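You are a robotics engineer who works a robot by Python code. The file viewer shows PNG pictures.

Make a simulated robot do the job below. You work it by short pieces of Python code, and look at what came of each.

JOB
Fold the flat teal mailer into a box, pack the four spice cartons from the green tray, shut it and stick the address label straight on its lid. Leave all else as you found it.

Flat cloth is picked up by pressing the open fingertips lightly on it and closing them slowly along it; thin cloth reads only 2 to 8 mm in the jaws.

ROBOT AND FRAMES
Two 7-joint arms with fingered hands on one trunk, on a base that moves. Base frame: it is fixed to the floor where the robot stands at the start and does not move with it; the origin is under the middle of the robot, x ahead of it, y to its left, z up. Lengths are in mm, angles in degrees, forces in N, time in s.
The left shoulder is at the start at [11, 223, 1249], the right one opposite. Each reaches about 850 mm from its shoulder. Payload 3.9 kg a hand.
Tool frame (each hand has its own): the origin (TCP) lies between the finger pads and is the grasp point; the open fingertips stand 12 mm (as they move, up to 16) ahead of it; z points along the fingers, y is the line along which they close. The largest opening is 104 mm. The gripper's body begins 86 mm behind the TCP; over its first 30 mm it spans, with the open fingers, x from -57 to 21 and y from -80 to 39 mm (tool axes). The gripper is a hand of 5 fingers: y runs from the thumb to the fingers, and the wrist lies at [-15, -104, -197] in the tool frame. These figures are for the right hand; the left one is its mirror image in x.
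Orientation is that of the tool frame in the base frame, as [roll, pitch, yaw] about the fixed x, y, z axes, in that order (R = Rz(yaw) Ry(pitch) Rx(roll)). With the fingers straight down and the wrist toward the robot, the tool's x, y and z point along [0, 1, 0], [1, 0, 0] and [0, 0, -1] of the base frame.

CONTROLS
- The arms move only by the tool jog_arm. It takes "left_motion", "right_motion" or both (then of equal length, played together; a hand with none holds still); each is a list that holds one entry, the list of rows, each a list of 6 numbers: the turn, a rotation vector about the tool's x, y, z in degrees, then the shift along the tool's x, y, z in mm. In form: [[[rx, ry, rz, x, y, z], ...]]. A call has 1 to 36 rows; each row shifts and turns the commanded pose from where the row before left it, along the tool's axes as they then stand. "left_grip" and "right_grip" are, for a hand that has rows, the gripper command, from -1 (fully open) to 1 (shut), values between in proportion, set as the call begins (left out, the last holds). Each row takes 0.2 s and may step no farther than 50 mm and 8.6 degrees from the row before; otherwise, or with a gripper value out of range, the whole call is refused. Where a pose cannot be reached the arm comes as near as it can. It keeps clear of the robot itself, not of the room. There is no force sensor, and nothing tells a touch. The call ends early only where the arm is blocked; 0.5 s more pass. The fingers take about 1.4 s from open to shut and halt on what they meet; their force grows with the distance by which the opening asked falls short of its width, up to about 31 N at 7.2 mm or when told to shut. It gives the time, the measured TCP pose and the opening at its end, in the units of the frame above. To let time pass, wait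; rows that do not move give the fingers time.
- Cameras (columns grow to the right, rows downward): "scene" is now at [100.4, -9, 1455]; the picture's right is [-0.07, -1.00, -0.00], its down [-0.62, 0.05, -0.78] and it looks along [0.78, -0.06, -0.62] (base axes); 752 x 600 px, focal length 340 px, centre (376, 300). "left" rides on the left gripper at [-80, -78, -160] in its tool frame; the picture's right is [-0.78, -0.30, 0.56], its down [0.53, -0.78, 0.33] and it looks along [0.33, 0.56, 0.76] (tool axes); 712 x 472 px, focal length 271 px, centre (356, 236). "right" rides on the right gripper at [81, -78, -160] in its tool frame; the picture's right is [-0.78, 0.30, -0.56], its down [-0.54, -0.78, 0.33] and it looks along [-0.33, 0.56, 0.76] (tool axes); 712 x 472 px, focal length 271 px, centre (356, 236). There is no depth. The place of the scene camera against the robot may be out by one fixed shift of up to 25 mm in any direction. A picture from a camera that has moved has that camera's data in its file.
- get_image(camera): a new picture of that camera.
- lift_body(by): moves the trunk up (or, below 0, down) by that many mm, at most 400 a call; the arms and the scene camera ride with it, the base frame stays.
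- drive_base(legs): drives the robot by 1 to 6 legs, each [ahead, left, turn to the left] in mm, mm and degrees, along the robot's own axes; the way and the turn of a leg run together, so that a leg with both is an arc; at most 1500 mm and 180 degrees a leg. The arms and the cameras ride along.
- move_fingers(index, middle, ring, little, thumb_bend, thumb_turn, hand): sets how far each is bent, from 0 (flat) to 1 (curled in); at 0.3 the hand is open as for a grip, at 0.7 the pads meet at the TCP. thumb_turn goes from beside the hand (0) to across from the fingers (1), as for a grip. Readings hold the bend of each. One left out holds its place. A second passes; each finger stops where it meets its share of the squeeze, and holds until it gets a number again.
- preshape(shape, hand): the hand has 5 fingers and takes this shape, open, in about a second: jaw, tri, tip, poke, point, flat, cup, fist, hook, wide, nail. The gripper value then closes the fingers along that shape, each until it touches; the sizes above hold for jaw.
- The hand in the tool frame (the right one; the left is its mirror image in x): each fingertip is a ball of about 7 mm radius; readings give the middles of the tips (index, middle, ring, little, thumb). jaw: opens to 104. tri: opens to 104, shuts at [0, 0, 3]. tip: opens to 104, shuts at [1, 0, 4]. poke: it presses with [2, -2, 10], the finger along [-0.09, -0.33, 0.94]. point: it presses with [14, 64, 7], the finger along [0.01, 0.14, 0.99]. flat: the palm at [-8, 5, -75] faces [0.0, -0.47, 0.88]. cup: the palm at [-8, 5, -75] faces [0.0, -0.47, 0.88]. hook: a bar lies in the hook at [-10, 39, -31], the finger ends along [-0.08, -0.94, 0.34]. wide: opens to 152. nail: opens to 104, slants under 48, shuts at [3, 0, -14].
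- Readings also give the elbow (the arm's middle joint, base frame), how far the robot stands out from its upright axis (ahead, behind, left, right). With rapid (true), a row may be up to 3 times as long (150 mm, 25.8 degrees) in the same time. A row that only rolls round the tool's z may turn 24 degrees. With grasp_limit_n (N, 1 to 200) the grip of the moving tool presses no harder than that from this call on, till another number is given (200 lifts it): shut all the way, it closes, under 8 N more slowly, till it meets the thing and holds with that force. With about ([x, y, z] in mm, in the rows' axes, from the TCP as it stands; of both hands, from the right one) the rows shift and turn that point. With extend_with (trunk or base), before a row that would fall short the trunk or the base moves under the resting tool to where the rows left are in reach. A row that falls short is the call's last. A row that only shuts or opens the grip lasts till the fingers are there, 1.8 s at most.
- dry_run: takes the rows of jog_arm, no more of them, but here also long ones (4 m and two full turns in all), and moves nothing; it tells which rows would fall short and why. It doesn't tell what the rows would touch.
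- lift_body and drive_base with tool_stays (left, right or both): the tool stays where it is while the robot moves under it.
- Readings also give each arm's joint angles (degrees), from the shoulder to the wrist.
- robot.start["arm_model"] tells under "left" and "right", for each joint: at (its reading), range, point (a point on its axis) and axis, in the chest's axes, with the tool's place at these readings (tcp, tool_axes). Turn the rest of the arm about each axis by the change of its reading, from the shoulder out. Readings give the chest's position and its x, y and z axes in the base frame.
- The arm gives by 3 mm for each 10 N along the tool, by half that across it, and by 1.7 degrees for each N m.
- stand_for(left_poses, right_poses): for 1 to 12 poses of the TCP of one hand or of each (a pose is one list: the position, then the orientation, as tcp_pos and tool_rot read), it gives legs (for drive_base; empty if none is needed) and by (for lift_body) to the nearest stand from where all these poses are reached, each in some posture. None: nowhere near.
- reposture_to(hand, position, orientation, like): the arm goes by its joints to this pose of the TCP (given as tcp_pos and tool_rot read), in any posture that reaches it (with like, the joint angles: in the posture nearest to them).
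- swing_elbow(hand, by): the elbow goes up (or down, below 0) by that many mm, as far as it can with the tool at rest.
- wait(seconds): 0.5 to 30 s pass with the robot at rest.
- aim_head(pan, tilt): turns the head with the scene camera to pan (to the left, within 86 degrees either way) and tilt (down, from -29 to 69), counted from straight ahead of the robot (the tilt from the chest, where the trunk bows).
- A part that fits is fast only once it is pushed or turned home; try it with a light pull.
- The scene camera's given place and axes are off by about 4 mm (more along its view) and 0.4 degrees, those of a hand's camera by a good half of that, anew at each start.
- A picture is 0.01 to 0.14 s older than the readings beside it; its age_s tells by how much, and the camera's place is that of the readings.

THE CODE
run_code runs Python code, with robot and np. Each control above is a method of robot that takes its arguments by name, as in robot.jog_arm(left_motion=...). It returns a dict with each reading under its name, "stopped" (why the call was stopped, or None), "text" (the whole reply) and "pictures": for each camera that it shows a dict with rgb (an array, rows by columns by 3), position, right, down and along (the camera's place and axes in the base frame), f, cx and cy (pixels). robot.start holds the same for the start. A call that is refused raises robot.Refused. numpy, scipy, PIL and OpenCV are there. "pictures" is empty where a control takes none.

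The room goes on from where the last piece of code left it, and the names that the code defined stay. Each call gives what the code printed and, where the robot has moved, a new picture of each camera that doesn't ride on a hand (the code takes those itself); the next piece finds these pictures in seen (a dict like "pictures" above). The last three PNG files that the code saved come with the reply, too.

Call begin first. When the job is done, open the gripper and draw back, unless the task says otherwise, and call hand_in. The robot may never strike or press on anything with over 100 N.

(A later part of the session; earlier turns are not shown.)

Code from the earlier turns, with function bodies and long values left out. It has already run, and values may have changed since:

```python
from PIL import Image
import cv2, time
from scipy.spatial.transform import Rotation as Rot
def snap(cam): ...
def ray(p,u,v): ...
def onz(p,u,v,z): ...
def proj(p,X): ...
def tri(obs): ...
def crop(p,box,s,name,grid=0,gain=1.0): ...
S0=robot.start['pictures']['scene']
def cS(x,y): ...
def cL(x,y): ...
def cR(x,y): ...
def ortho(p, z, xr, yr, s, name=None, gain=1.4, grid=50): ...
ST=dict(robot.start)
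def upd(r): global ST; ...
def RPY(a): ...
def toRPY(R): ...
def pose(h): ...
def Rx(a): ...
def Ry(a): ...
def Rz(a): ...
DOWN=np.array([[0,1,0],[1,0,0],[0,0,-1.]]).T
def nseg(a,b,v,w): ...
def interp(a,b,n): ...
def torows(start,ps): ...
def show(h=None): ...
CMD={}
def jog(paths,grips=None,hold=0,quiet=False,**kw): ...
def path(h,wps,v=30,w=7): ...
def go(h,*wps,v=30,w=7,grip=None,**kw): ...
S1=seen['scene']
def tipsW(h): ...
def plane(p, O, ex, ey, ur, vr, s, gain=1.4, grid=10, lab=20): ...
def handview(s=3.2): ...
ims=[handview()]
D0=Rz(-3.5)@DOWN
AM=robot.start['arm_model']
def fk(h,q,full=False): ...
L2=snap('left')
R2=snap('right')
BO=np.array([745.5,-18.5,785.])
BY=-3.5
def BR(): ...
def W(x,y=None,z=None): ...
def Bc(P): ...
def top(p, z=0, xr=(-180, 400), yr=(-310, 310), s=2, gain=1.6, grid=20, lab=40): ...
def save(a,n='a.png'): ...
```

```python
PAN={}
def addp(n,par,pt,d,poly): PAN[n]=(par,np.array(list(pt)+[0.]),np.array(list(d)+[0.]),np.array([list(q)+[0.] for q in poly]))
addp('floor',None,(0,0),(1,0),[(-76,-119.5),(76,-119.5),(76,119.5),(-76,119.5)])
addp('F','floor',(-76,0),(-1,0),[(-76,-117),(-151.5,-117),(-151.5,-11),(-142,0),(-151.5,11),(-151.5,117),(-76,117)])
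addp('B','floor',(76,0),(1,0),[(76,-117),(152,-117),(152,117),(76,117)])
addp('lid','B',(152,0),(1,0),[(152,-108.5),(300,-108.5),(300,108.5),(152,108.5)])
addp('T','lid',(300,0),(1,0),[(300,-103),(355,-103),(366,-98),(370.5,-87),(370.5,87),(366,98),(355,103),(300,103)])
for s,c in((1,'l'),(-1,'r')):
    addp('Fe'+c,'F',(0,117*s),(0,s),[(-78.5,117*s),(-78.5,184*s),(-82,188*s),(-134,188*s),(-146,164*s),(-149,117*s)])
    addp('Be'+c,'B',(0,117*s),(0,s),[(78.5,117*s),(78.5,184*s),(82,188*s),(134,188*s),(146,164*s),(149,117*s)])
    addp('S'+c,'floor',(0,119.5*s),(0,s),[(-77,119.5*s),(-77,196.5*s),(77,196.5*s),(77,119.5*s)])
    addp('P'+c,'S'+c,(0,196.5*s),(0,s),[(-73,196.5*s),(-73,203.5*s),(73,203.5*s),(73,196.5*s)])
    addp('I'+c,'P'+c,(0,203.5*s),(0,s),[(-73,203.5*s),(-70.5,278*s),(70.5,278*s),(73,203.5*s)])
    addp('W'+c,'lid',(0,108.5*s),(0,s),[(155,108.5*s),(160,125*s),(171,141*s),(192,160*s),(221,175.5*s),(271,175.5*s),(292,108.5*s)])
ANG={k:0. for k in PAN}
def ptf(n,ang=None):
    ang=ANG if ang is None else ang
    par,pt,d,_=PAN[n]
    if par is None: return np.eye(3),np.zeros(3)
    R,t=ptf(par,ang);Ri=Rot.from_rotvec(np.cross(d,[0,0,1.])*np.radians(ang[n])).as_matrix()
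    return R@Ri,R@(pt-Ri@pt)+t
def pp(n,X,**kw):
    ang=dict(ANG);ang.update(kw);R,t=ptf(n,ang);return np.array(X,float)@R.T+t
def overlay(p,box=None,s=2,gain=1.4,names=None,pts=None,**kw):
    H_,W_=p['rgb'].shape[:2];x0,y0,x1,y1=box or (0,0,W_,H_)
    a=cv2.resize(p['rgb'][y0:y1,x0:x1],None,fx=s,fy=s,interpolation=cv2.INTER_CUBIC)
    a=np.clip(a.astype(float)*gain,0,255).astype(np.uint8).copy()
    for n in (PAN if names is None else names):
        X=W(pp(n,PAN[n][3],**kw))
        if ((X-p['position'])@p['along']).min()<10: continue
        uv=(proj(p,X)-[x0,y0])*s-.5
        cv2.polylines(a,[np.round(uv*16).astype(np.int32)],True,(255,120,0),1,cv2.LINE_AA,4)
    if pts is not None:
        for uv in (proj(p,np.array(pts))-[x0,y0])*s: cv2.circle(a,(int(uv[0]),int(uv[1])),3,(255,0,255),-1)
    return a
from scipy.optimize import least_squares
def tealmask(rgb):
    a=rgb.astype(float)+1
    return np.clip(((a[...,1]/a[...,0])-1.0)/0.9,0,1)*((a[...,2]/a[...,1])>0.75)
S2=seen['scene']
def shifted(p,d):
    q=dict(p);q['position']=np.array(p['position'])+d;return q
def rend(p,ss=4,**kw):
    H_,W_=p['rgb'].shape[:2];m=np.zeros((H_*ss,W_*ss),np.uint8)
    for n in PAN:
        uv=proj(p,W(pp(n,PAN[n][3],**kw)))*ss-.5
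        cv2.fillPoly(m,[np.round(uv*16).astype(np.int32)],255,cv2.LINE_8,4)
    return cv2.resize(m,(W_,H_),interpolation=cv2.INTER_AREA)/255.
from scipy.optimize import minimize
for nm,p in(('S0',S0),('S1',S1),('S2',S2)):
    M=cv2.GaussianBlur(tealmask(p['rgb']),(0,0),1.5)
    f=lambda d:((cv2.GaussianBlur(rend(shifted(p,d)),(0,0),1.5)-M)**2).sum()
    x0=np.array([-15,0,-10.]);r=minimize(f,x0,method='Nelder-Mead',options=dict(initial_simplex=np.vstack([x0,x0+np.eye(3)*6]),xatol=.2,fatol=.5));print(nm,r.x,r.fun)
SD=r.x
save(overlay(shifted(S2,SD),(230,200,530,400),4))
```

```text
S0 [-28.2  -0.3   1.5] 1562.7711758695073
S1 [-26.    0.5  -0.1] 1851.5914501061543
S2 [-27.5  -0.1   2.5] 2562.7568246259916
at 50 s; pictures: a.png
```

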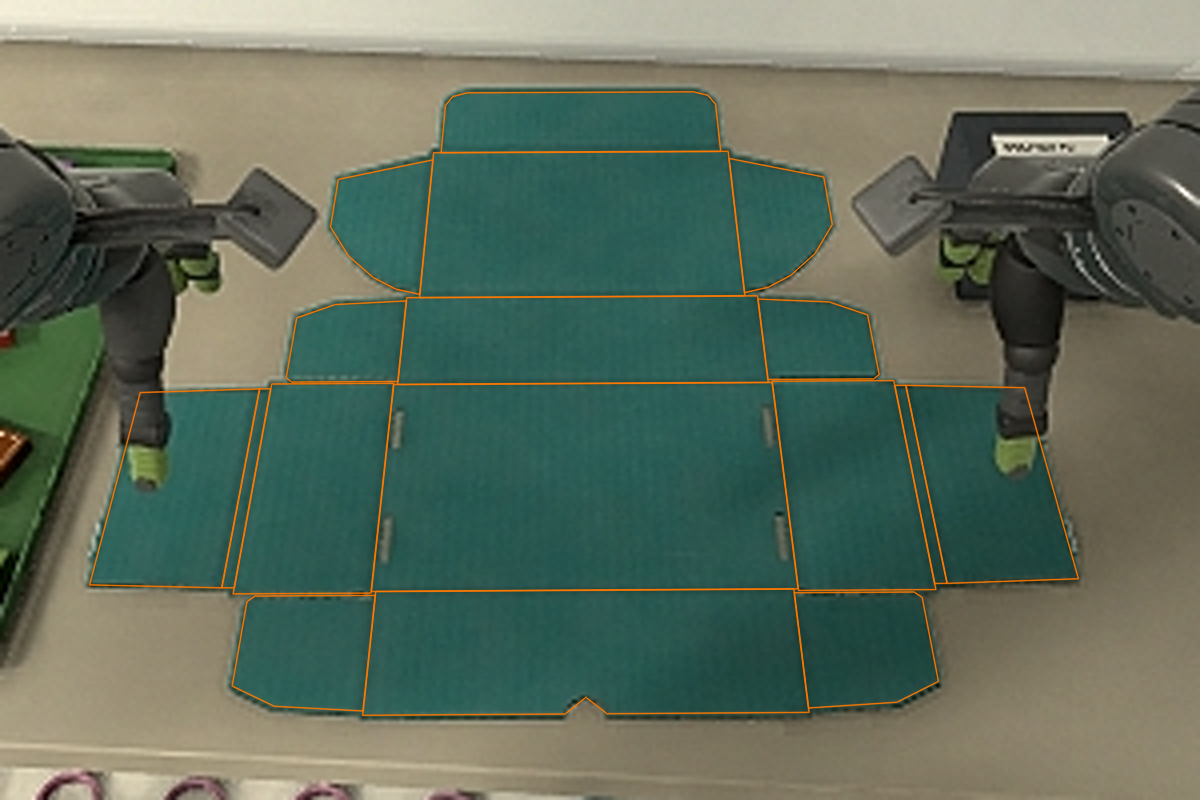

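```python
SD=np.array([-26.5,0,.5])
def scene(): return shifted(snap('scene'),SD)
def HR(yaw=0,pitch=0,roll=0):
    # in box frame: pitch>0 tips the fingers forward (away from the wrist), roll about the hand's horizontal forward axis
    return BR()@Rz(yaw)@Rx(roll)@Ry(-pitch)@DOWN
def tipsB(h): return Bc(tipsW(h))
go('right',(W(-130,-150,120),HR(0)))
go('left',(W(0,60,80),HR(-60)),grip=0)
go('left',W(0,60,22))
print(tipsB('left'))
for i in range(8):
    r=upd(robot.jog_arm(left_motion=[[[0,0,0,0,0,1.5]]]))
    print(Bc(pose('left')[0]),tipsB('left')[:,2],np.array(ST['left_fingertips'])[:,2])
```

```text
right [ 606.8 -157.7  905.7] [179.7   0.1  86.4] w 97.3 J [ 20.  31. -37. 124.  12. -91.  45.] elb [ 305. -369.  981.]
left [747.7  41.6 865.8] [-179.9    0.2   26.4] w 51.0 J [ 46.  20. -47.  75.  60. -64. -26.] elb [ 474.  327. 1038.]
left [749.5  42.  806.9] [-179.9    0.2   26.4] w 51.3 J [ 43.  18. -48.  67.  60. -57. -33.] elb [ 462.  310. 1024.]
[[ 11.3  29.1  17.8]
 [ 26.5  37.5  18. ]
 [ 39.4  44.9  22.1]
 [ 54.9  51.   33.7]
 [-17.1  89.9  18.7]]
[ 1.7 60.6 22.3] [18.2 18.4 22.5 34.1 19.1] [  4.1   3.8  -0.3 -12.    3.3]
[ 2.2 60.6 19.7] [15.6 15.8 19.9 31.5 16.5] [  4.1   3.8  -0.3 -12.    3.3]
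[ 0.3 60.1 16. ] [11.9 12.1 16.2 27.8 12.8] [  4.1   3.8  -0.3 -12.    3.3]
[ 0.9 59.5 16.5] [12.4 12.6 16.7 28.3 13.3] [  4.1   3.8  -0.3 -12.    3.3]
[ 1.2 60.8 14.1] [10.  10.2 14.3 25.9 10.9] [  4.1   3.8  -0.3 -12.    3.3]
[ 0.9 60.4 14.3] [10.2 10.4 14.5 26.1 11.1] [  4.1   3.8  -0.3 -12.    3.3]
[ 1.9 59.9 13.1] [ 9.   9.2 13.3 24.9  9.9] [  4.1   3.8  -0.3 -12.    3.3]
[ 1.5 60.3  9.9] [ 5.8  6.  10.1 21.7  6.7] [  4.1   3.8  -0.3 -12.    3.3]
at 62 s; pictures: scene
```

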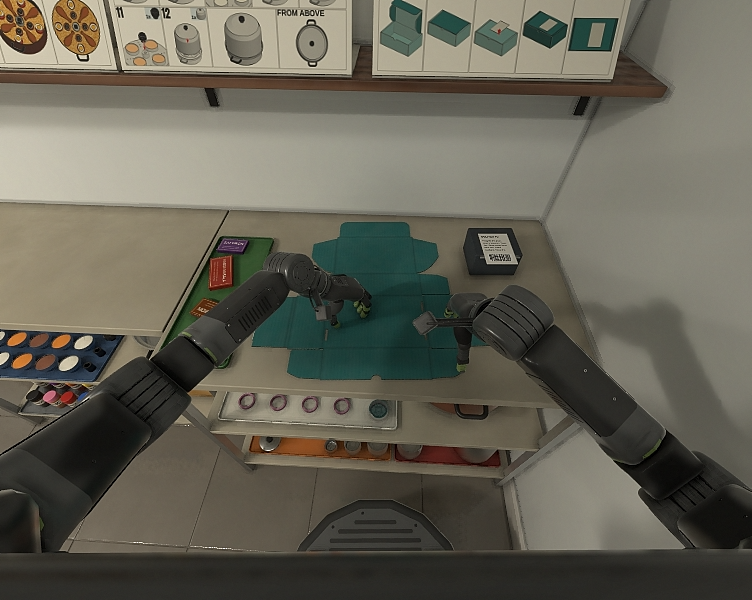

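```python
for i in range(4):
    r=upd(robot.jog_arm(left_motion=[[[0,0,0,0,0,1.5]]]))
    print(Bc(pose('left')[0]),tipsB('left')[:,2],np.array(ST['left_fingertips'])[[0,1,4]].ravel(),ST['left_tool_rot'],ST['left_joint angles'])
```

```text
[ 1.7 60.   9.4] [ 5.3  5.7  9.8 21.5  6. ] [ -6.2  32.8   4.1  11.2  33.1   3.8  -0.5 -34.    3.3] [179.9, -0.1, 26.6] [42.4, 16.5, -48.0, 64.3, 59.9, -55.6, -34.9]
[ 1.3 60.1  9.6] [ 5.6  5.9 10.  21.7  6.2] [ -6.2  32.8   4.1  11.2  33.1   3.8  -0.5 -34.    3.3] [179.8, 0.0, 26.6] [42.5, 16.3, -47.9, 63.8, 60.2, -55.4, -35.3]
[ 1.3 60.   9.6] [ 5.5  5.8  9.9 21.5  6.3] [ -6.2  32.8   4.1  11.2  33.1   3.8  -0.5 -34.    3.3] [180.0, 0.1, 26.5] [42.5, 16.3, -47.9, 63.8, 60.3, -55.4, -35.3]
[ 1.4 57.8 10.1] [ 6.1  5.9 10.5 22.2  7.8] [ -6.2  32.8   4.1  11.   31.6   4.3  -0.4 -34.5   2.2] [179.8, 0.0, 26.5] [42.4, 16.3, -47.9, 63.7, 60.2, -55.3, -35.3]
at 66 s; pictures: scene
```

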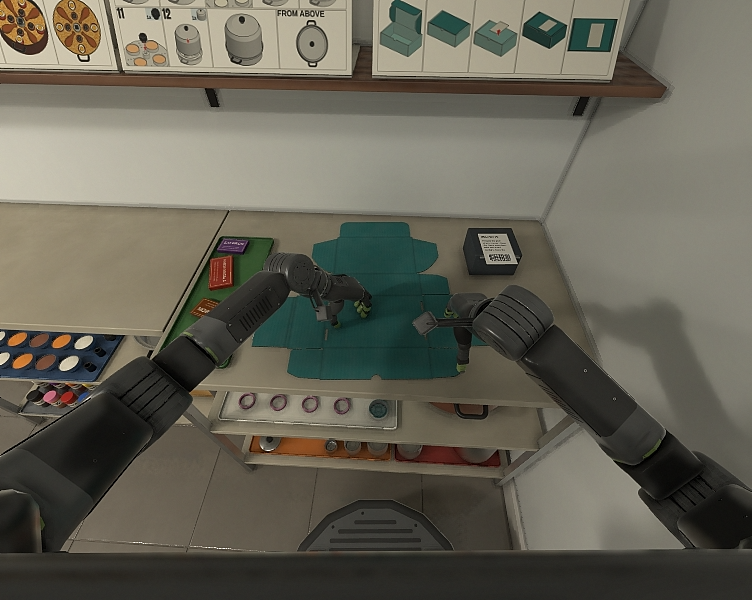

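```python
for i in range(3):
    r=upd(robot.jog_arm(left_motion=[[[0,0,0,0,0,-1.5]]]))
    print(Bc(pose('left')[0]),Bc(fk('left',ST['left_joint angles'])[0]),ST['left_joint angles'])
```

```text
[ 2.7 59.  10. ] [ 0.3 58.7  9.9] [42.4, 16.3, -47.9, 63.9, 60.1, -55.2, -35.2]
[ 2.3 58.7 10.1] [ 0.3 59.4 10.1] [42.5, 16.3, -47.9, 63.8, 60.1, -55.4, -35.2]
[ 1.6 59.6  9.5] [ 1.5 58.9 12.1] [42.4, 16.4, -47.9, 64.3, 59.9, -55.4, -34.9]
at 71 s; pictures: scene
```

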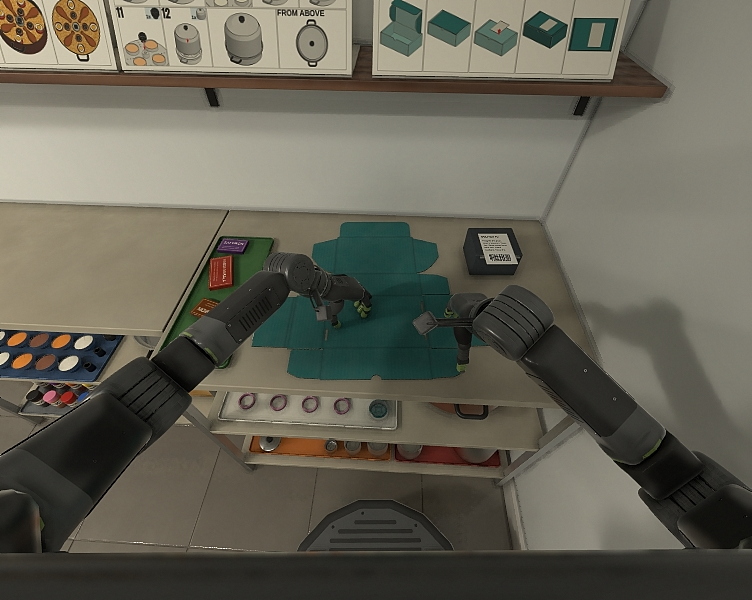

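```python
def jog(paths,grips=None,hold=0,quiet=False,**kw):
    n=max(len(v) for v in paths.values())
    paths={h:list(v)+[v[-1]]*(n-len(v)+hold) for h,v in paths.items()}
    n+=hold;i=0
    while i<n:
        a=dict(kw)
        for h,v in paths.items():
            a[h+'_motion']=[torows(cmd(h),v[i:i+36])]
            if grips and h in grips and i==0: a[h+'_grip']=float(grips[h])
        r=upd(robot.jog_arm(**a))
        for h,v in paths.items(): CMD[h]=v[i:i+36][-1]
        if r['stopped']:
            print([l for l in r['text'].split('\n') if not l.startswith(('left_','right_','chest','head','trunk','robot x','stands'))])
            for h in paths: CMD[h]=None
            for h in paths: show(h)
            raise RuntimeError('stopped')
        i+=36
    if not quiet:
        for h in paths: show(h)
    return r
def cmd(h):
    if CMD.get(h) is None: CMD[h]=pose(h)
    return CMD[h]
def resid(h):
    P,R=pose(h);Q,S=cmd(h)
    return (P-Q)@BR(),np.degrees(Rot.from_matrix(R@S.T).as_rotvec())@BR()
def sync(h,g=0.5):
    P,R=pose(h);Q,S=cmd(h)
    CMD[h]=(Q+g*(P-Q),Rot.from_rotvec(g*Rot.from_matrix(R@S.T).as_rotvec()).as_matrix()@S)
def show(h=None):
    for hh in ([h] if h else ['left','right']):
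        e=resid(hh)
        print(hh,Bc(pose(hh)[0]),'err',e[0],e[1],'w',ST[hh+'_grip_width'],'J',np.array(ST[hh+'_joint angles']).round(0).astype(int),'elb',np.array(ST[hh+'_elbow']).round(0).astype(int))
def at(pt,X,R): return (W(X)-R@np.array(pt,float),R)
def rel(h,dx=0,dy=0,dz=0,**kw):
    return go(h,cmd(h)[0]+BR()@np.array([dx,dy,dz],float),**kw)
def grip(h,g,**kw): return jog({h:[cmd(h)]},{h:g},**kw)
def shape(h,s):
    upd(robot.preshape(shape=s,hand=h))
CMD={'left':(W(1.5,59.5,9.3),HR(-60)),'right':None}
rel('left',dz=-2.5)
shape('right','nail');grip('right',0.2)
NT=np.array([1,-24,-5.5])
go('right',at(NT,[-163,-50,40],HR(0,4)));sync('right')
go('right',at(NT,[-163,-50,4],HR(0,4)));sync('right')
for i in range(5):
    rel('right',dz=-2,quiet=True);print(Bc(cmd('right')[0]+cmd('right')[1]@NT),resid('right')[0],np.array(ST['right_fingertips'])[[0,4]].ravel())
    if resid('right')[0][2]>2.2: break
pr=snap('right');crop(pr,(240,180,480,420),4,'a.png',gain=1.6)
```

```text
left [ 1.1 59.3  9.2] err [-0.4 -0.2  2.4] [0.  0.1 0.2] w 52.2 J [ 42  16 -48  64  60 -56 -35] elb [ 467  305 1022]
right [-130.8 -149.2  120.2] err [ 0.1 -0.2 -0.1] [0. 0. 0.] w 41.5 J [ 20  31 -37 124  12 -91  45] elb [ 306 -367  986]
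right [-137.   -54.6   33.3] err [ 1.7 -3.6 -2.9] [0.1 0.2 0.2] w 41.6 J [ 16  19 -51 110  -8 -80  54] elb [ 295 -299  950]
right [-138.   -50.2    2.4] err [0.7 0.8 2.2] [0.1 0.2 0.2] w 41.6 J [ 15  18 -52 105 -10 -75  55] elb [ 290 -296  945]
[-162.7  -49.7    3.1] [2.3 0.  2.4] [  1.7  28.  -14.1   1.6 -27.4 -15.4]
at 80 s; pictures: scene, a.png
```

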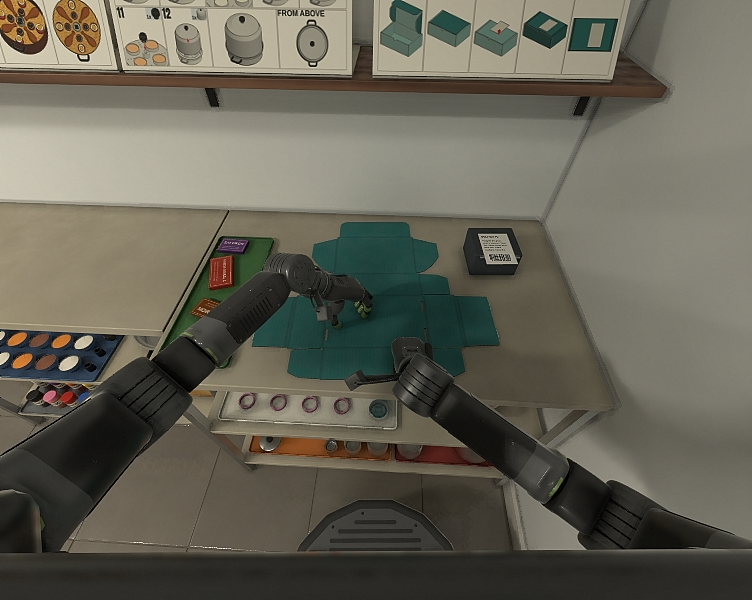

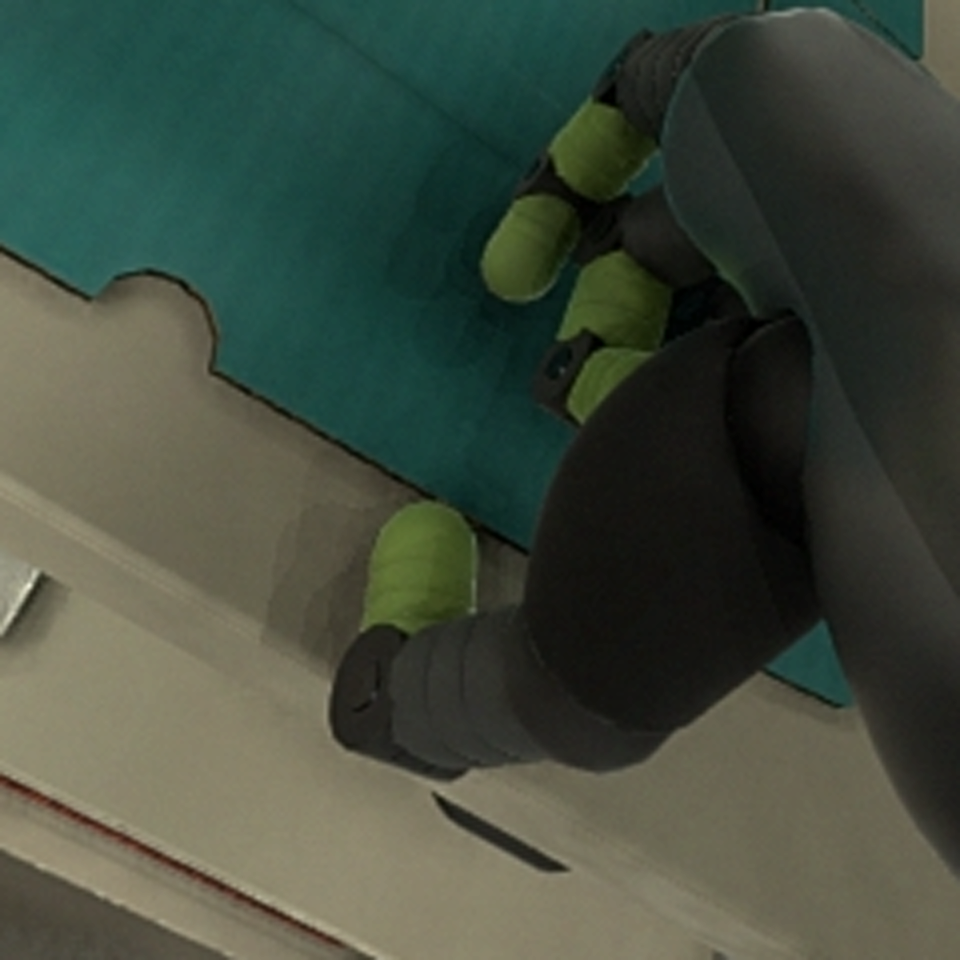

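```python
def mpt(h,pt):
    P,R=pose(h);return Bc(P+R@np.array(pt,float))
def cpt(h,pt):
    P,R=cmd(h);return Bc(P+R@np.array(pt,float))
def fpt(h,pt):
    P,R=fk(h,ST[h+'_joint angles']);return Bc(P+R@np.array(pt,float))
for i in range(5):
    rel('right',dz=-1.5,quiet=True);print(cpt('right',NT),mpt('right',NT),fpt('right',NT),np.array(ST['right_fingertips'])[[0,4]].ravel())
```

```text
[-162.7  -49.7    1.6] [-161.3  -51.     3.5] [-162.2  -50.     2.8] [  1.7  28.  -14.1   1.6 -27.4 -15.4]
[-162.7  -49.7    0.1] [-162.9  -49.5    0.3] [-162.8  -48.9    1.9] [  1.7  28.  -14.1   1.6 -27.4 -15.4]
[-162.7  -49.7   -1.4] [-161.6  -47.8   -0.9] [-162.9  -48.6    0.2] [  1.7  28.  -14.1   1.6 -27.4 -15.4]
[-162.7  -49.7   -2.9] [-161.4  -49.7   -3.4] [-161.8  -49.    -2.2] [  1.7  28.  -14.1   1.6 -27.4 -15.4]
[-162.7  -49.7   -4.4] [-162.2  -50.1   -3.5] [-162.8  -49.5   -3.4] [  1.7  28.  -14.1   1.6 -27.4 -15.4]
at 83 s; pictures: scene
```

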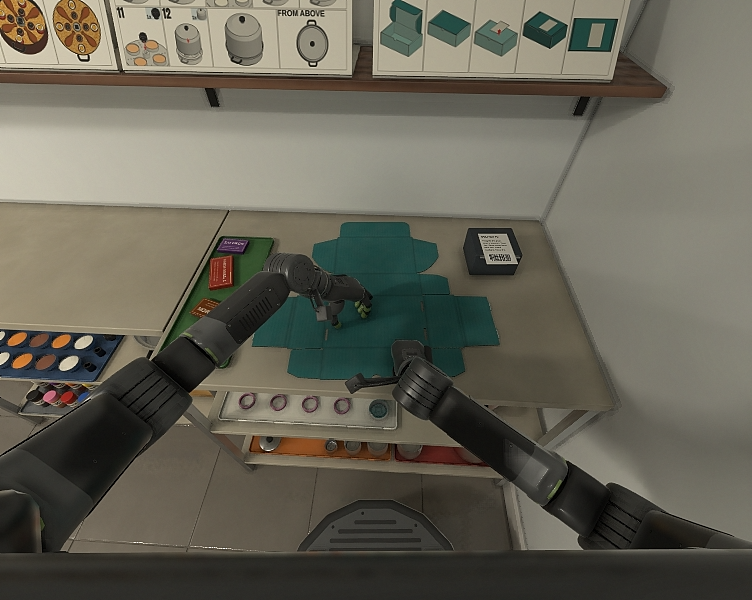

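```python
def rep(h,pt): print(cpt(h,pt),mpt(h,pt),fpt(h,pt),np.array(ST[h+'_fingertips'])[[0,4]].ravel())
def cr(p,box,s,gain=1.6):
    x0,y0,x1,y1=box
    a=cv2.resize(p['rgb'][y0:y1,x0:x1],None,fx=s,fy=s,interpolation=cv2.INTER_CUBIC)
    return np.clip(a.astype(float)*gain,0,255).astype(np.uint8)
def grid(ims,n=2,name='a.png'):
    h=max(i.shape[0] for i in ims);w=max(i.shape[1] for i in ims)
    ims=[np.pad(i,((0,h-i.shape[0]),(0,w-i.shape[1]),(0,0))) for i in ims]
    while len(ims)%n: ims.append(ims[0]*0)
    save(np.vstack([np.hstack(ims[i:i+n]) for i in range(0,len(ims),n)]),name)
rel('right',dz=-1,quiet=True);rep('right',NT)
rel('right',dz=-1,quiet=True);rep('right',NT)
ims=[]
for i in range(4):
    rel('right',dx=[7,3,3,3][i],v=3,quiet=True);rep('right',NT);ims.append(cr(snap('right'),(250,230,410,390),4))
grid(ims)
```

```text
[-162.7  -49.7   -5.4] [-162.   -49.7   -5.5] [-162.2  -50.2   -4.4] [  1.7  28.  -14.1   1.6 -27.4 -15.4]
[-162.7  -49.7   -6.4] [-160.8  -49.7   -5.8] [-161.9  -49.9   -4.8] [  1.7  28.  -14.1   1.6 -27.4 -15.4]
[-155.7  -49.7   -6.4] [-156.4  -49.6   -6.5] [-156.2  -49.2   -5.6] [  1.7  28.  -14.1   1.7 -29.2 -14.9]
[-152.7  -49.7   -6.4] [-152.8  -48.4   -5.9] [-152.9  -49.    -5. ] [  1.3  27.3 -13.8   1.8 -29.9 -15. ]
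[-149.7  -49.7   -6.4] [-149.9  -51.    -5.7] [-151.5  -50.    -4.6] [  0.6  28.2 -14.2   1.8 -29.9 -15. ]
[-146.7  -49.7   -6.4] [-147.6  -49.9   -5.1] [-149.5  -49.9   -3.9] [  0.6  28.2 -14.2   1.  -29.4 -15.8]
at 87 s; pictures: scene, a.png
```

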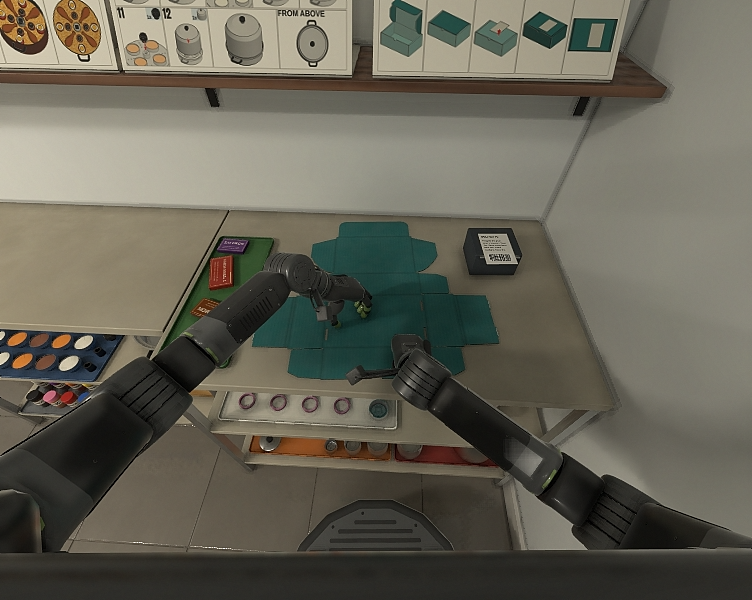

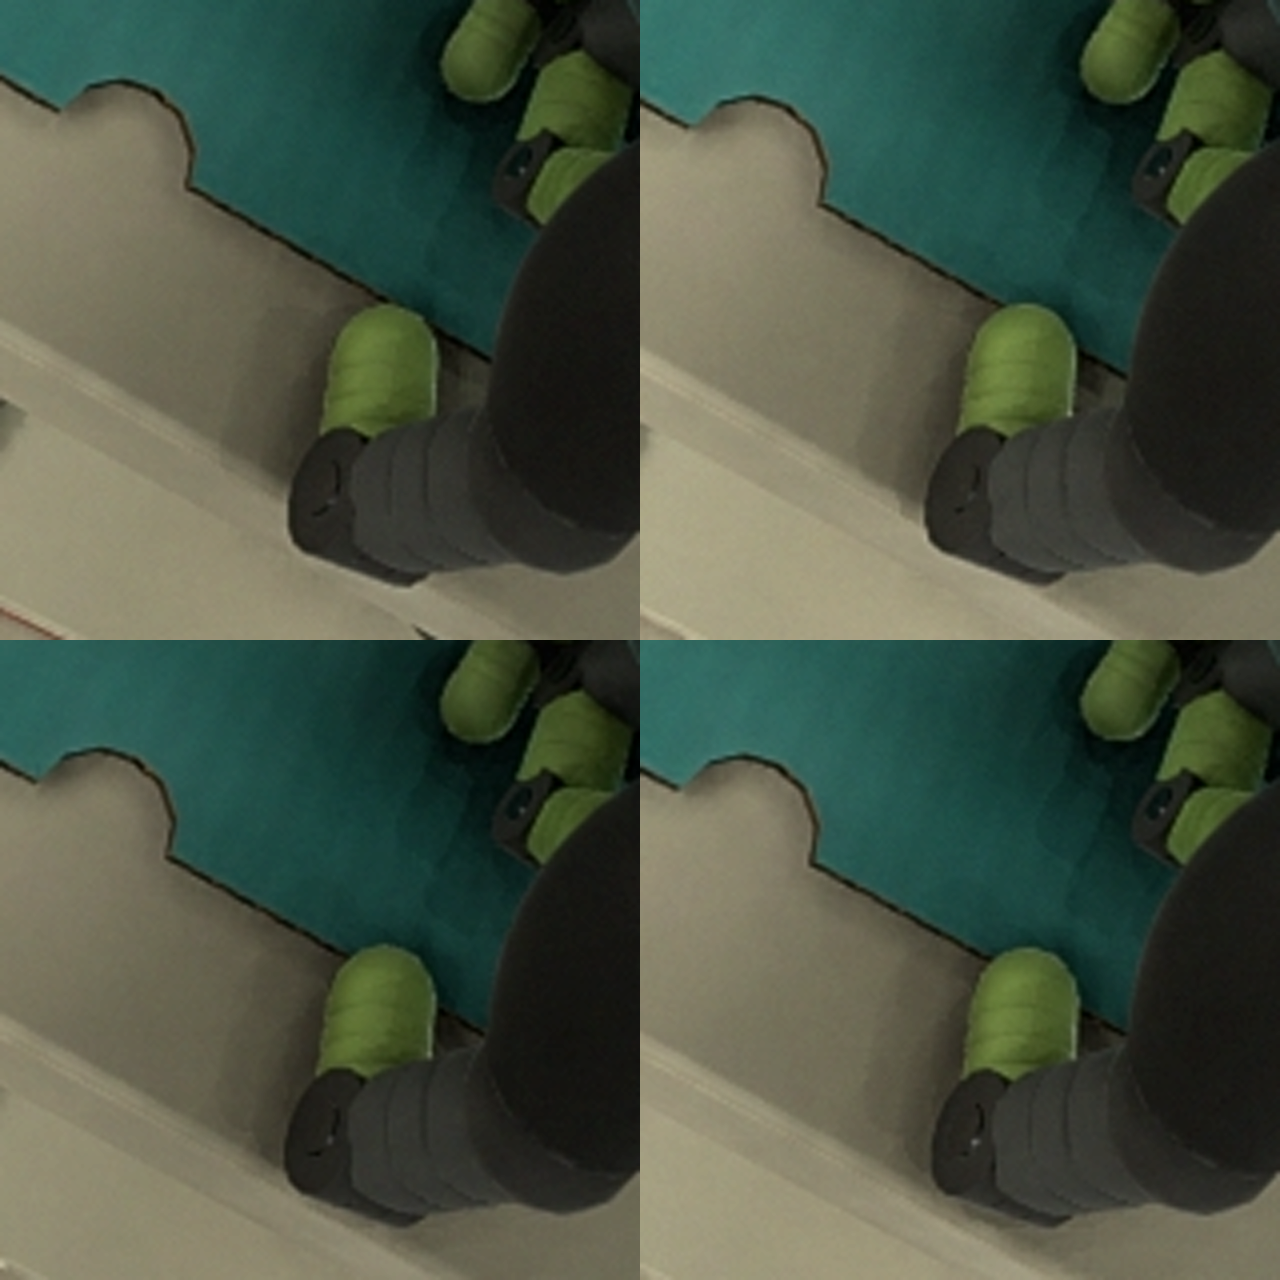

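```python
ims=[]
for dx,dz in[(0,6),(0.5,6),(1.5,8),(3,8)]:
    rel('right',dx=dx,dz=dz,v=3,quiet=True);rep('right',NT);ims.append(cr(snap('right'),(130,150,450,420),2))
grid(ims)
save(overlay(scene(),(230,200,530,400),4),'b.png')
```

```text
[-146.7  -49.7   -0.4] [-144.7  -49.4    0.1] [-147.4  -47.6    1.6] [  0.6  28.2 -14.2   1.9 -28.9 -15.4]
[-146.2  -49.7    5.6] [-146.   -49.     4.7] [-147.6  -47.7    7.9] [  0.6  28.2 -14.2   1.  -29.4 -15.1]
[-144.7  -49.7   13.6] [-145.5  -48.    13.8] [-146.4  -47.    15.2] [  0.6  28.2 -14.2   1.  -29.4 -15.1]
[-141.7  -49.7   21.6] [-142.2  -49.6   22. ] [-143.2  -48.3   24.2] [  0.6  28.2 -14.2   1.  -29.4 -15.1]
at 92 s; pictures: scene, a.png, b.png
```

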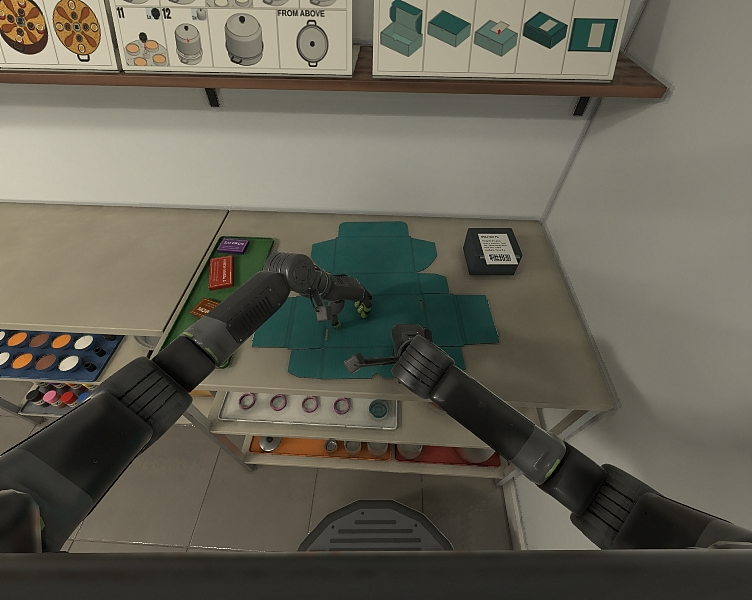

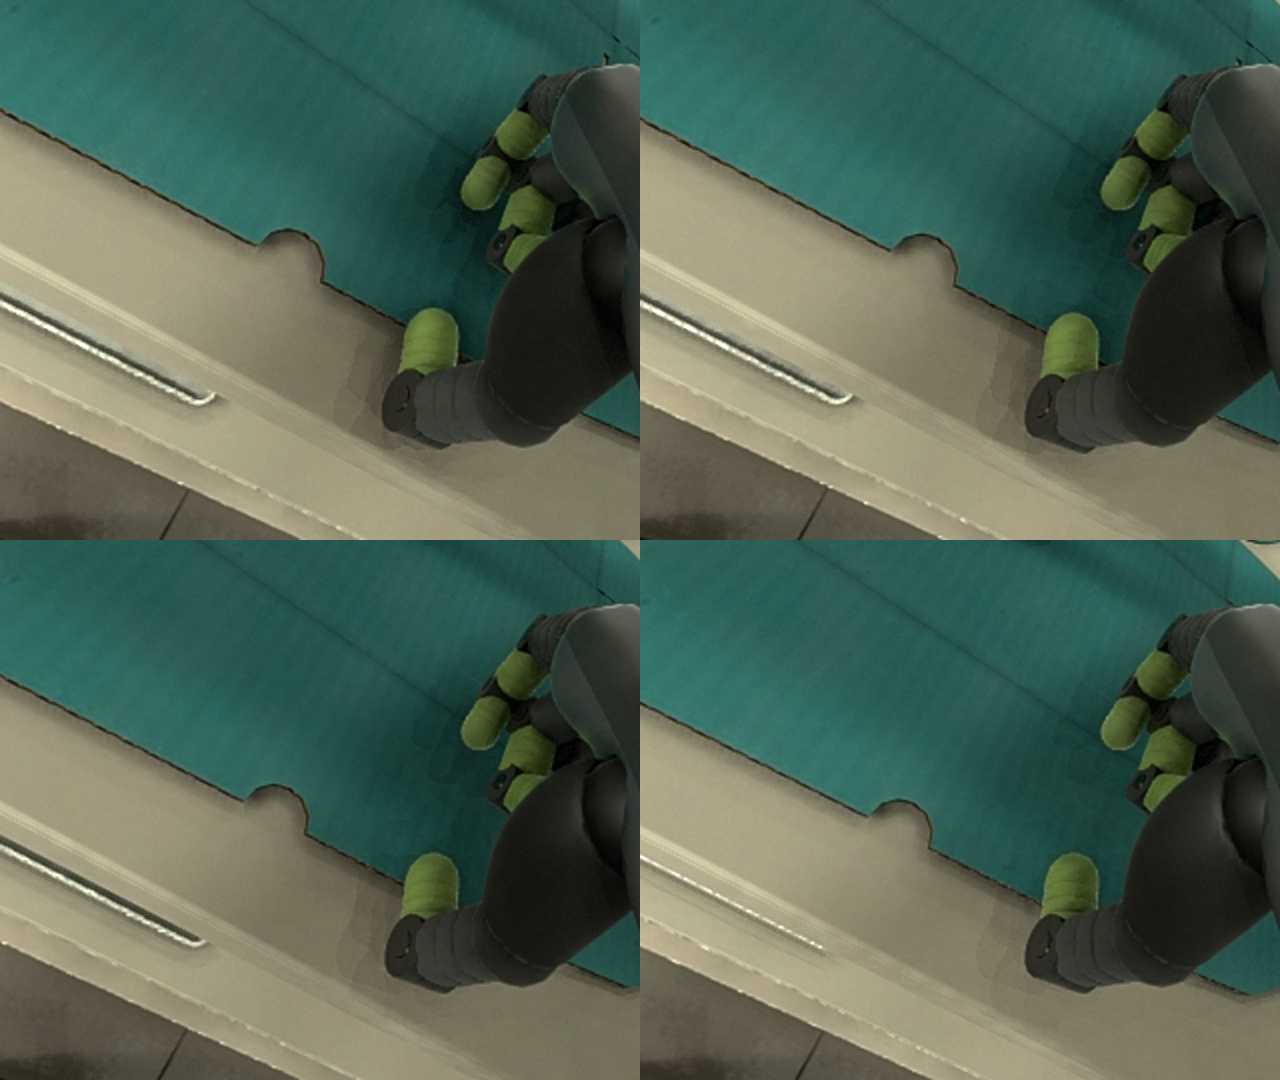

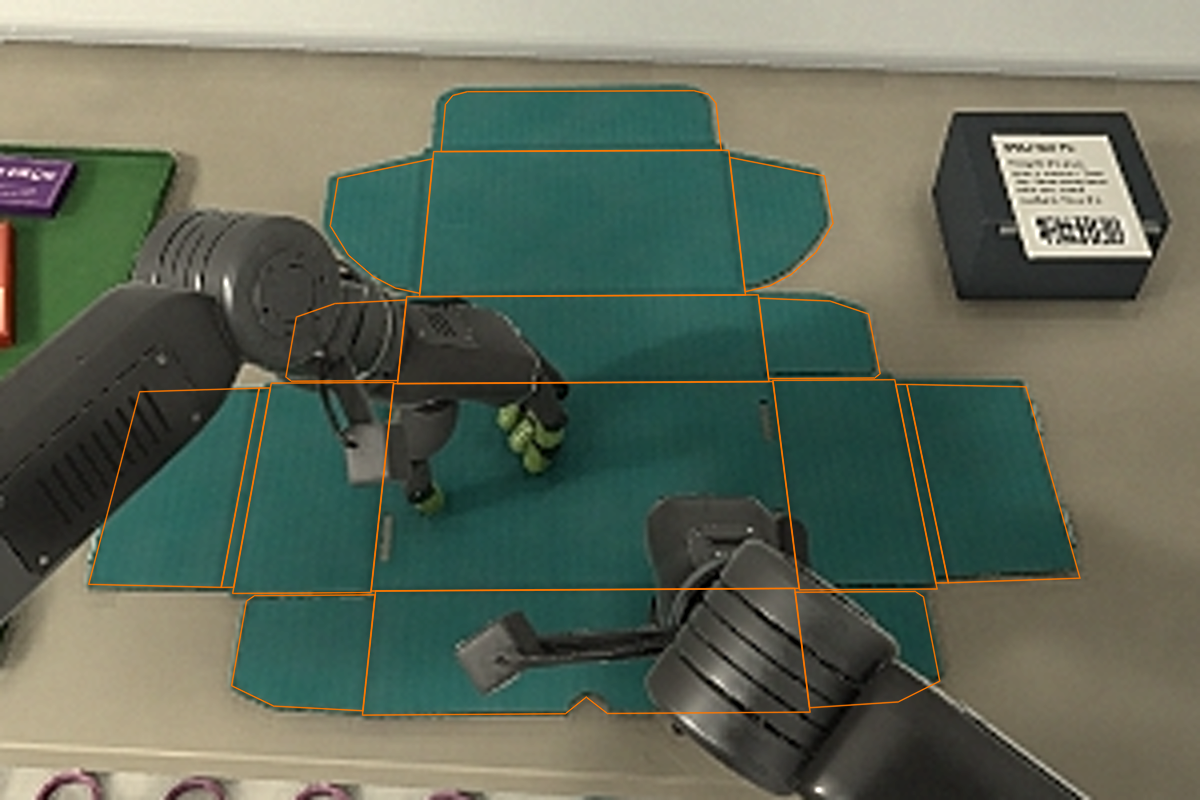

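```python
go('right',(W(-130,-200,120),HR(0)))
r=upd(robot.drive_base(legs=[[-90,0,0]],tool_stays='left'));CMD['right']=None
print(ST['robot x, y, heading']);show()
```

```text
STOPPED: stopped in row 7 (right hand): the arm was blocked; the commanded pose is now the measured one
['clock: 93.7', "right joints allow a turn about the tool's z of: [70.0, -230.0]", 'stopped in row 7 (right hand): the arm was blocked; the commanded pose is now the measured one']
right [-127.5 -175.9  106.2] err [0. 0. 0.] [0. 0. 0.] w 41.8 J [ 18  36 -36 123  15 -84  46] elb [ 288 -396  996]
Traceback (most recent call last):
  File "code23", line 2, in <module>
    go('right',(W(-130,-200,120),HR(0)))
    ~~^^^^^^^^^^^^^^^^^^^^^^^^^^^^^^^^^^
  File "code6", line 30, in go
    return jog({h:path(h,wps,v,w)},None if grip is None else {h:grip},**kw)
  File "code19", line 17, in jog
    raise RuntimeError('stopped')
RuntimeError: stopped
at 94 s; pictures: scene
```

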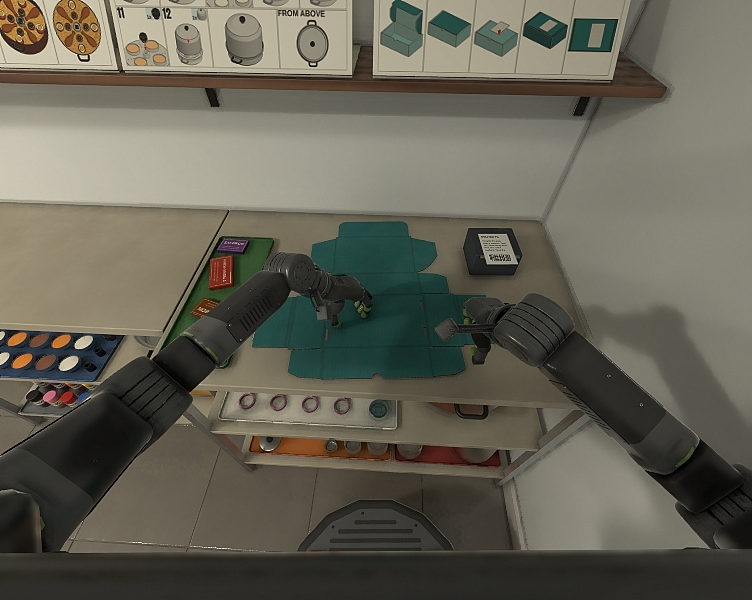

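```python
print(ST['stands out'],ST['robot x, y, heading'])
CMD['right']=None
go('right',(W(-120,-110,110),HR(0)))
print(ST['stands out'])
print(robot.dry_run(right_motion=[[[0,0,0,20,0,0]]])['text'])
s=scene()
for uv in [(512,520),(523,548),(503,483)]: print(onz(s,*uv,0))
for uv in [(541,219),(617,408)]: print(onz(s,*uv,782))
crop(s,(450,190,752,560),3,'a.png',20)
```

```text
[610.0, 325.0, 381.0, 485.0] [205.7, 20.7, -3.8]
right [-120.3 -110.2  108.9] err [-0.3 -0.2 -1.1] [-0.1 -0.2  0.2] w 41.8 J [ 23  25 -42 119   8 -91  47] elb [ 328 -339  976]
[610.0, 324.0, 381.0, 426.0]
every row is in reach
right fingertips at the last pose, as now bent (base frame): [[648.0, -102.0, 909.0], [615.0, -110.0, 942.0], [611.0, -126.0, 950.0], [609.0, -137.0, 956.0], [591.0, -98.0, 910.0]]
[ 405.3 -482.3    0. ]
[ 323.4 -493.6    0. ]
[ 524.  -486.6    0. ]
[1103.  -559.4  782. ]
[ 500.1 -480.   782. ]
at 95 s; pictures: scene, a.png
```

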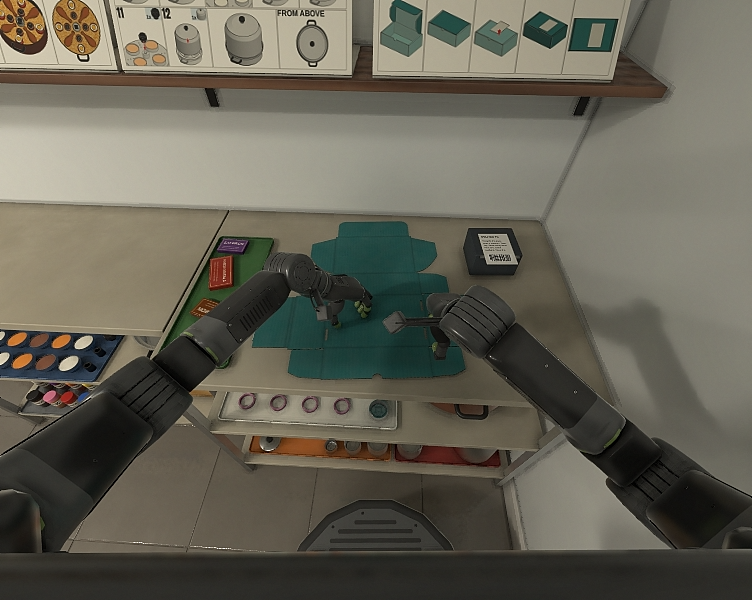

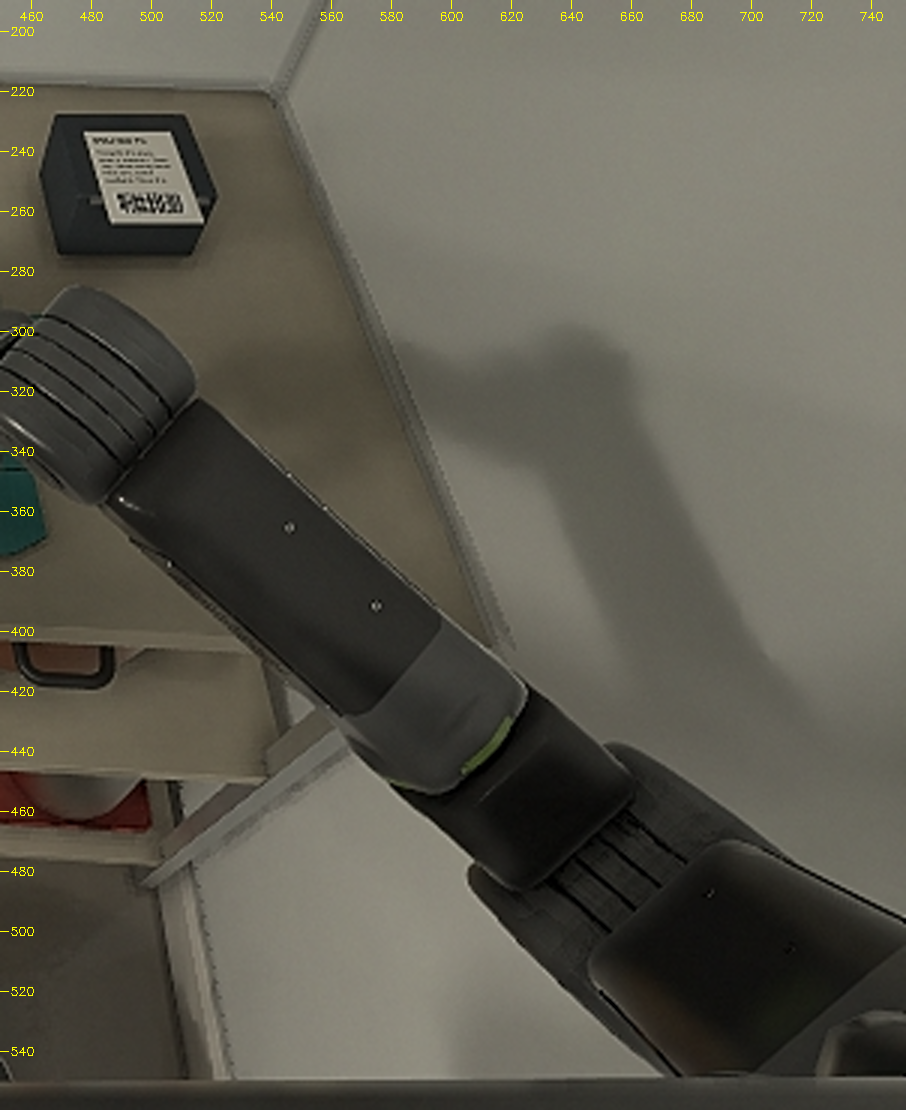

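```python
def fitpose(ps,free=(),**kw):
    """fit box pose and some angles to the teal silhouettes (dark robot parts are ignored)"""
    global BO,BY
    Ms=[]
    for p in ps:
        M=tealmask(p['rgb']);a=p['rgb'].astype(float)
        table=(a[...,0]>a[...,2]*1.08)&(a[...,0]>70)&(a[...,1]<a[...,0]*1.02)
        ok=cv2.dilate(((M>.5)|table).astype(np.uint8),np.ones((3,3),np.uint8))
        ok=cv2.erode(ok,np.ones((5,5),np.uint8))
        Ms.append((cv2.GaussianBlur(np.clip(M*1.3,0,1),(0,0),1.2),ok))
    b0=BO.copy();y0=BY
    def f(x):
        global BO,BY
        BO=b0+[x[0],x[1],0];BY=y0+x[2]/3
        k=dict(kw);k.update({n:ANG[n]+v for n,v in zip(free,x[3:])})
        return sum((((cv2.GaussianBlur(rend(p,2,**k),(0,0),1.2)-M)**2)*ok).sum() for p,(M,ok) in zip(ps,Ms))
    n=3+len(free);x0=np.zeros(n)
    r=minimize(f,x0,method='Nelder-Mead',options=dict(initial_simplex=np.vstack([x0,np.eye(n)*5]),xatol=.2,fatol=.5));f(r.x)
    for n,v in zip(free,r.x[3:]): ANG[n]+=v
    print('fit',BO,round(BY,2),{n:round(ANG[n],1) for n in free},round(r.fun))
fitpose([scene()])
P,R=cmd('left');dR=Rz(-6.7-BY);newO=np.array([610,-5,785.])
go('left',(newO+dR@(P-BO),dR@R),v=12)
BO=newO;BY=-6.7
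s=scene();fitpose([s]);save(overlay(s,(230,220,560,470),3))
```

```text
fit [748.1 -17.5 785. ] -2.76 {} 2395
left [-134.5   62.4    9.5] err [ 0.4 -1.7  2.7] [-0.1 -0.   0. ] w 51.6 J [ 26  29 -50  97  51 -58 -20] elb [386 376 991]
fit [747.1 -17.7 785. ] -2.66 {} 2471
at 99 s; pictures: scene, a.png
```

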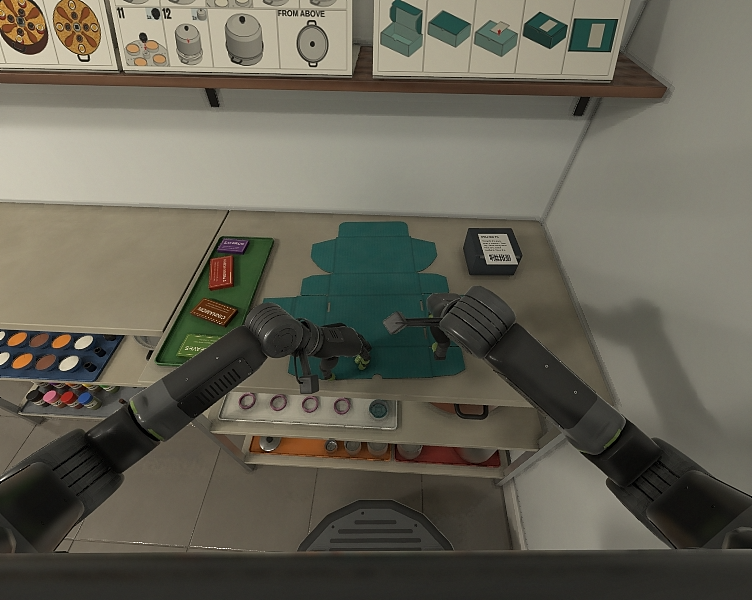

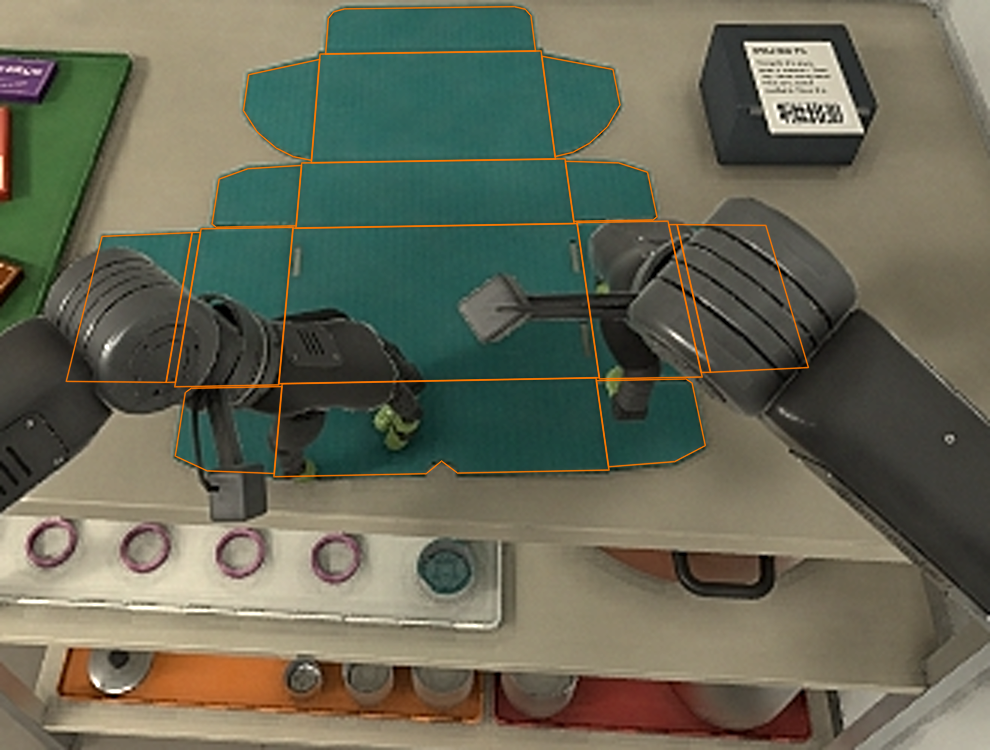

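```python
rel('left',dz=100)
def drive_to(x,y,hd,**kw):
    X,Y,Hd=ST['robot x, y, heading'];d=Rz(-Hd)@np.array([x-X,y-Y,0])
    upd(robot.drive_base(legs=[[float(d[0]),float(d[1]),0]]+([[0,0,float(hd-Hd)]] if abs(hd-Hd)>.5 else []),**kw))
    CMD['left']=CMD['right']=None;print(ST['robot x, y, heading'],ST['stands out'])
drive_to(150,110,-6.7)
shape('left','flat');shape('right','flat')
print(ST['left_fingertips'],ST['right_fingertips'],ST['right_bend'])
show()
```

```text
left [-135.3   61.9  108.5] err [-1.5 -2.6  1.7] [-0.1 -0.   0. ] w 52.3 J [ 33  31 -46 110  54 -71 -11] elb [ 413  388 1016]
[151.3, 105.4, -7.1] [486.0, 325.0, 459.0, 424.0]
[[-12.5, 96.5, -23.6], [10.8, 106.5, -19.6], [32.0, 97.2, -24.0], [54.8, 76.3, -35.8], [-39.8, 56.5, -46.9]] [[9.6, 92.7, -21.0], [-11.3, 99.3, -13.0], [-31.6, 88.8, -16.7], [-55.3, 66.5, -26.6], [48.2, 52.8, -46.2]] [0.04, 0.05, 0.08, 0.17, 0.34, 0.23]
left [-192.4  126.4  109.6] err [0. 0. 0.] [0. 0. 0.] w 0.0 J [ 33  31 -46 109  54 -71 -11] elb [ 377  464 1014]
right [-190.1  -44.6  108.5] err [0. 0. 0.] [0. 0. 0.] w 96.1 J [ 23  25 -42 119   8 -91  47] elb [ 254 -259  977]
at 104 s; pictures: scene
```

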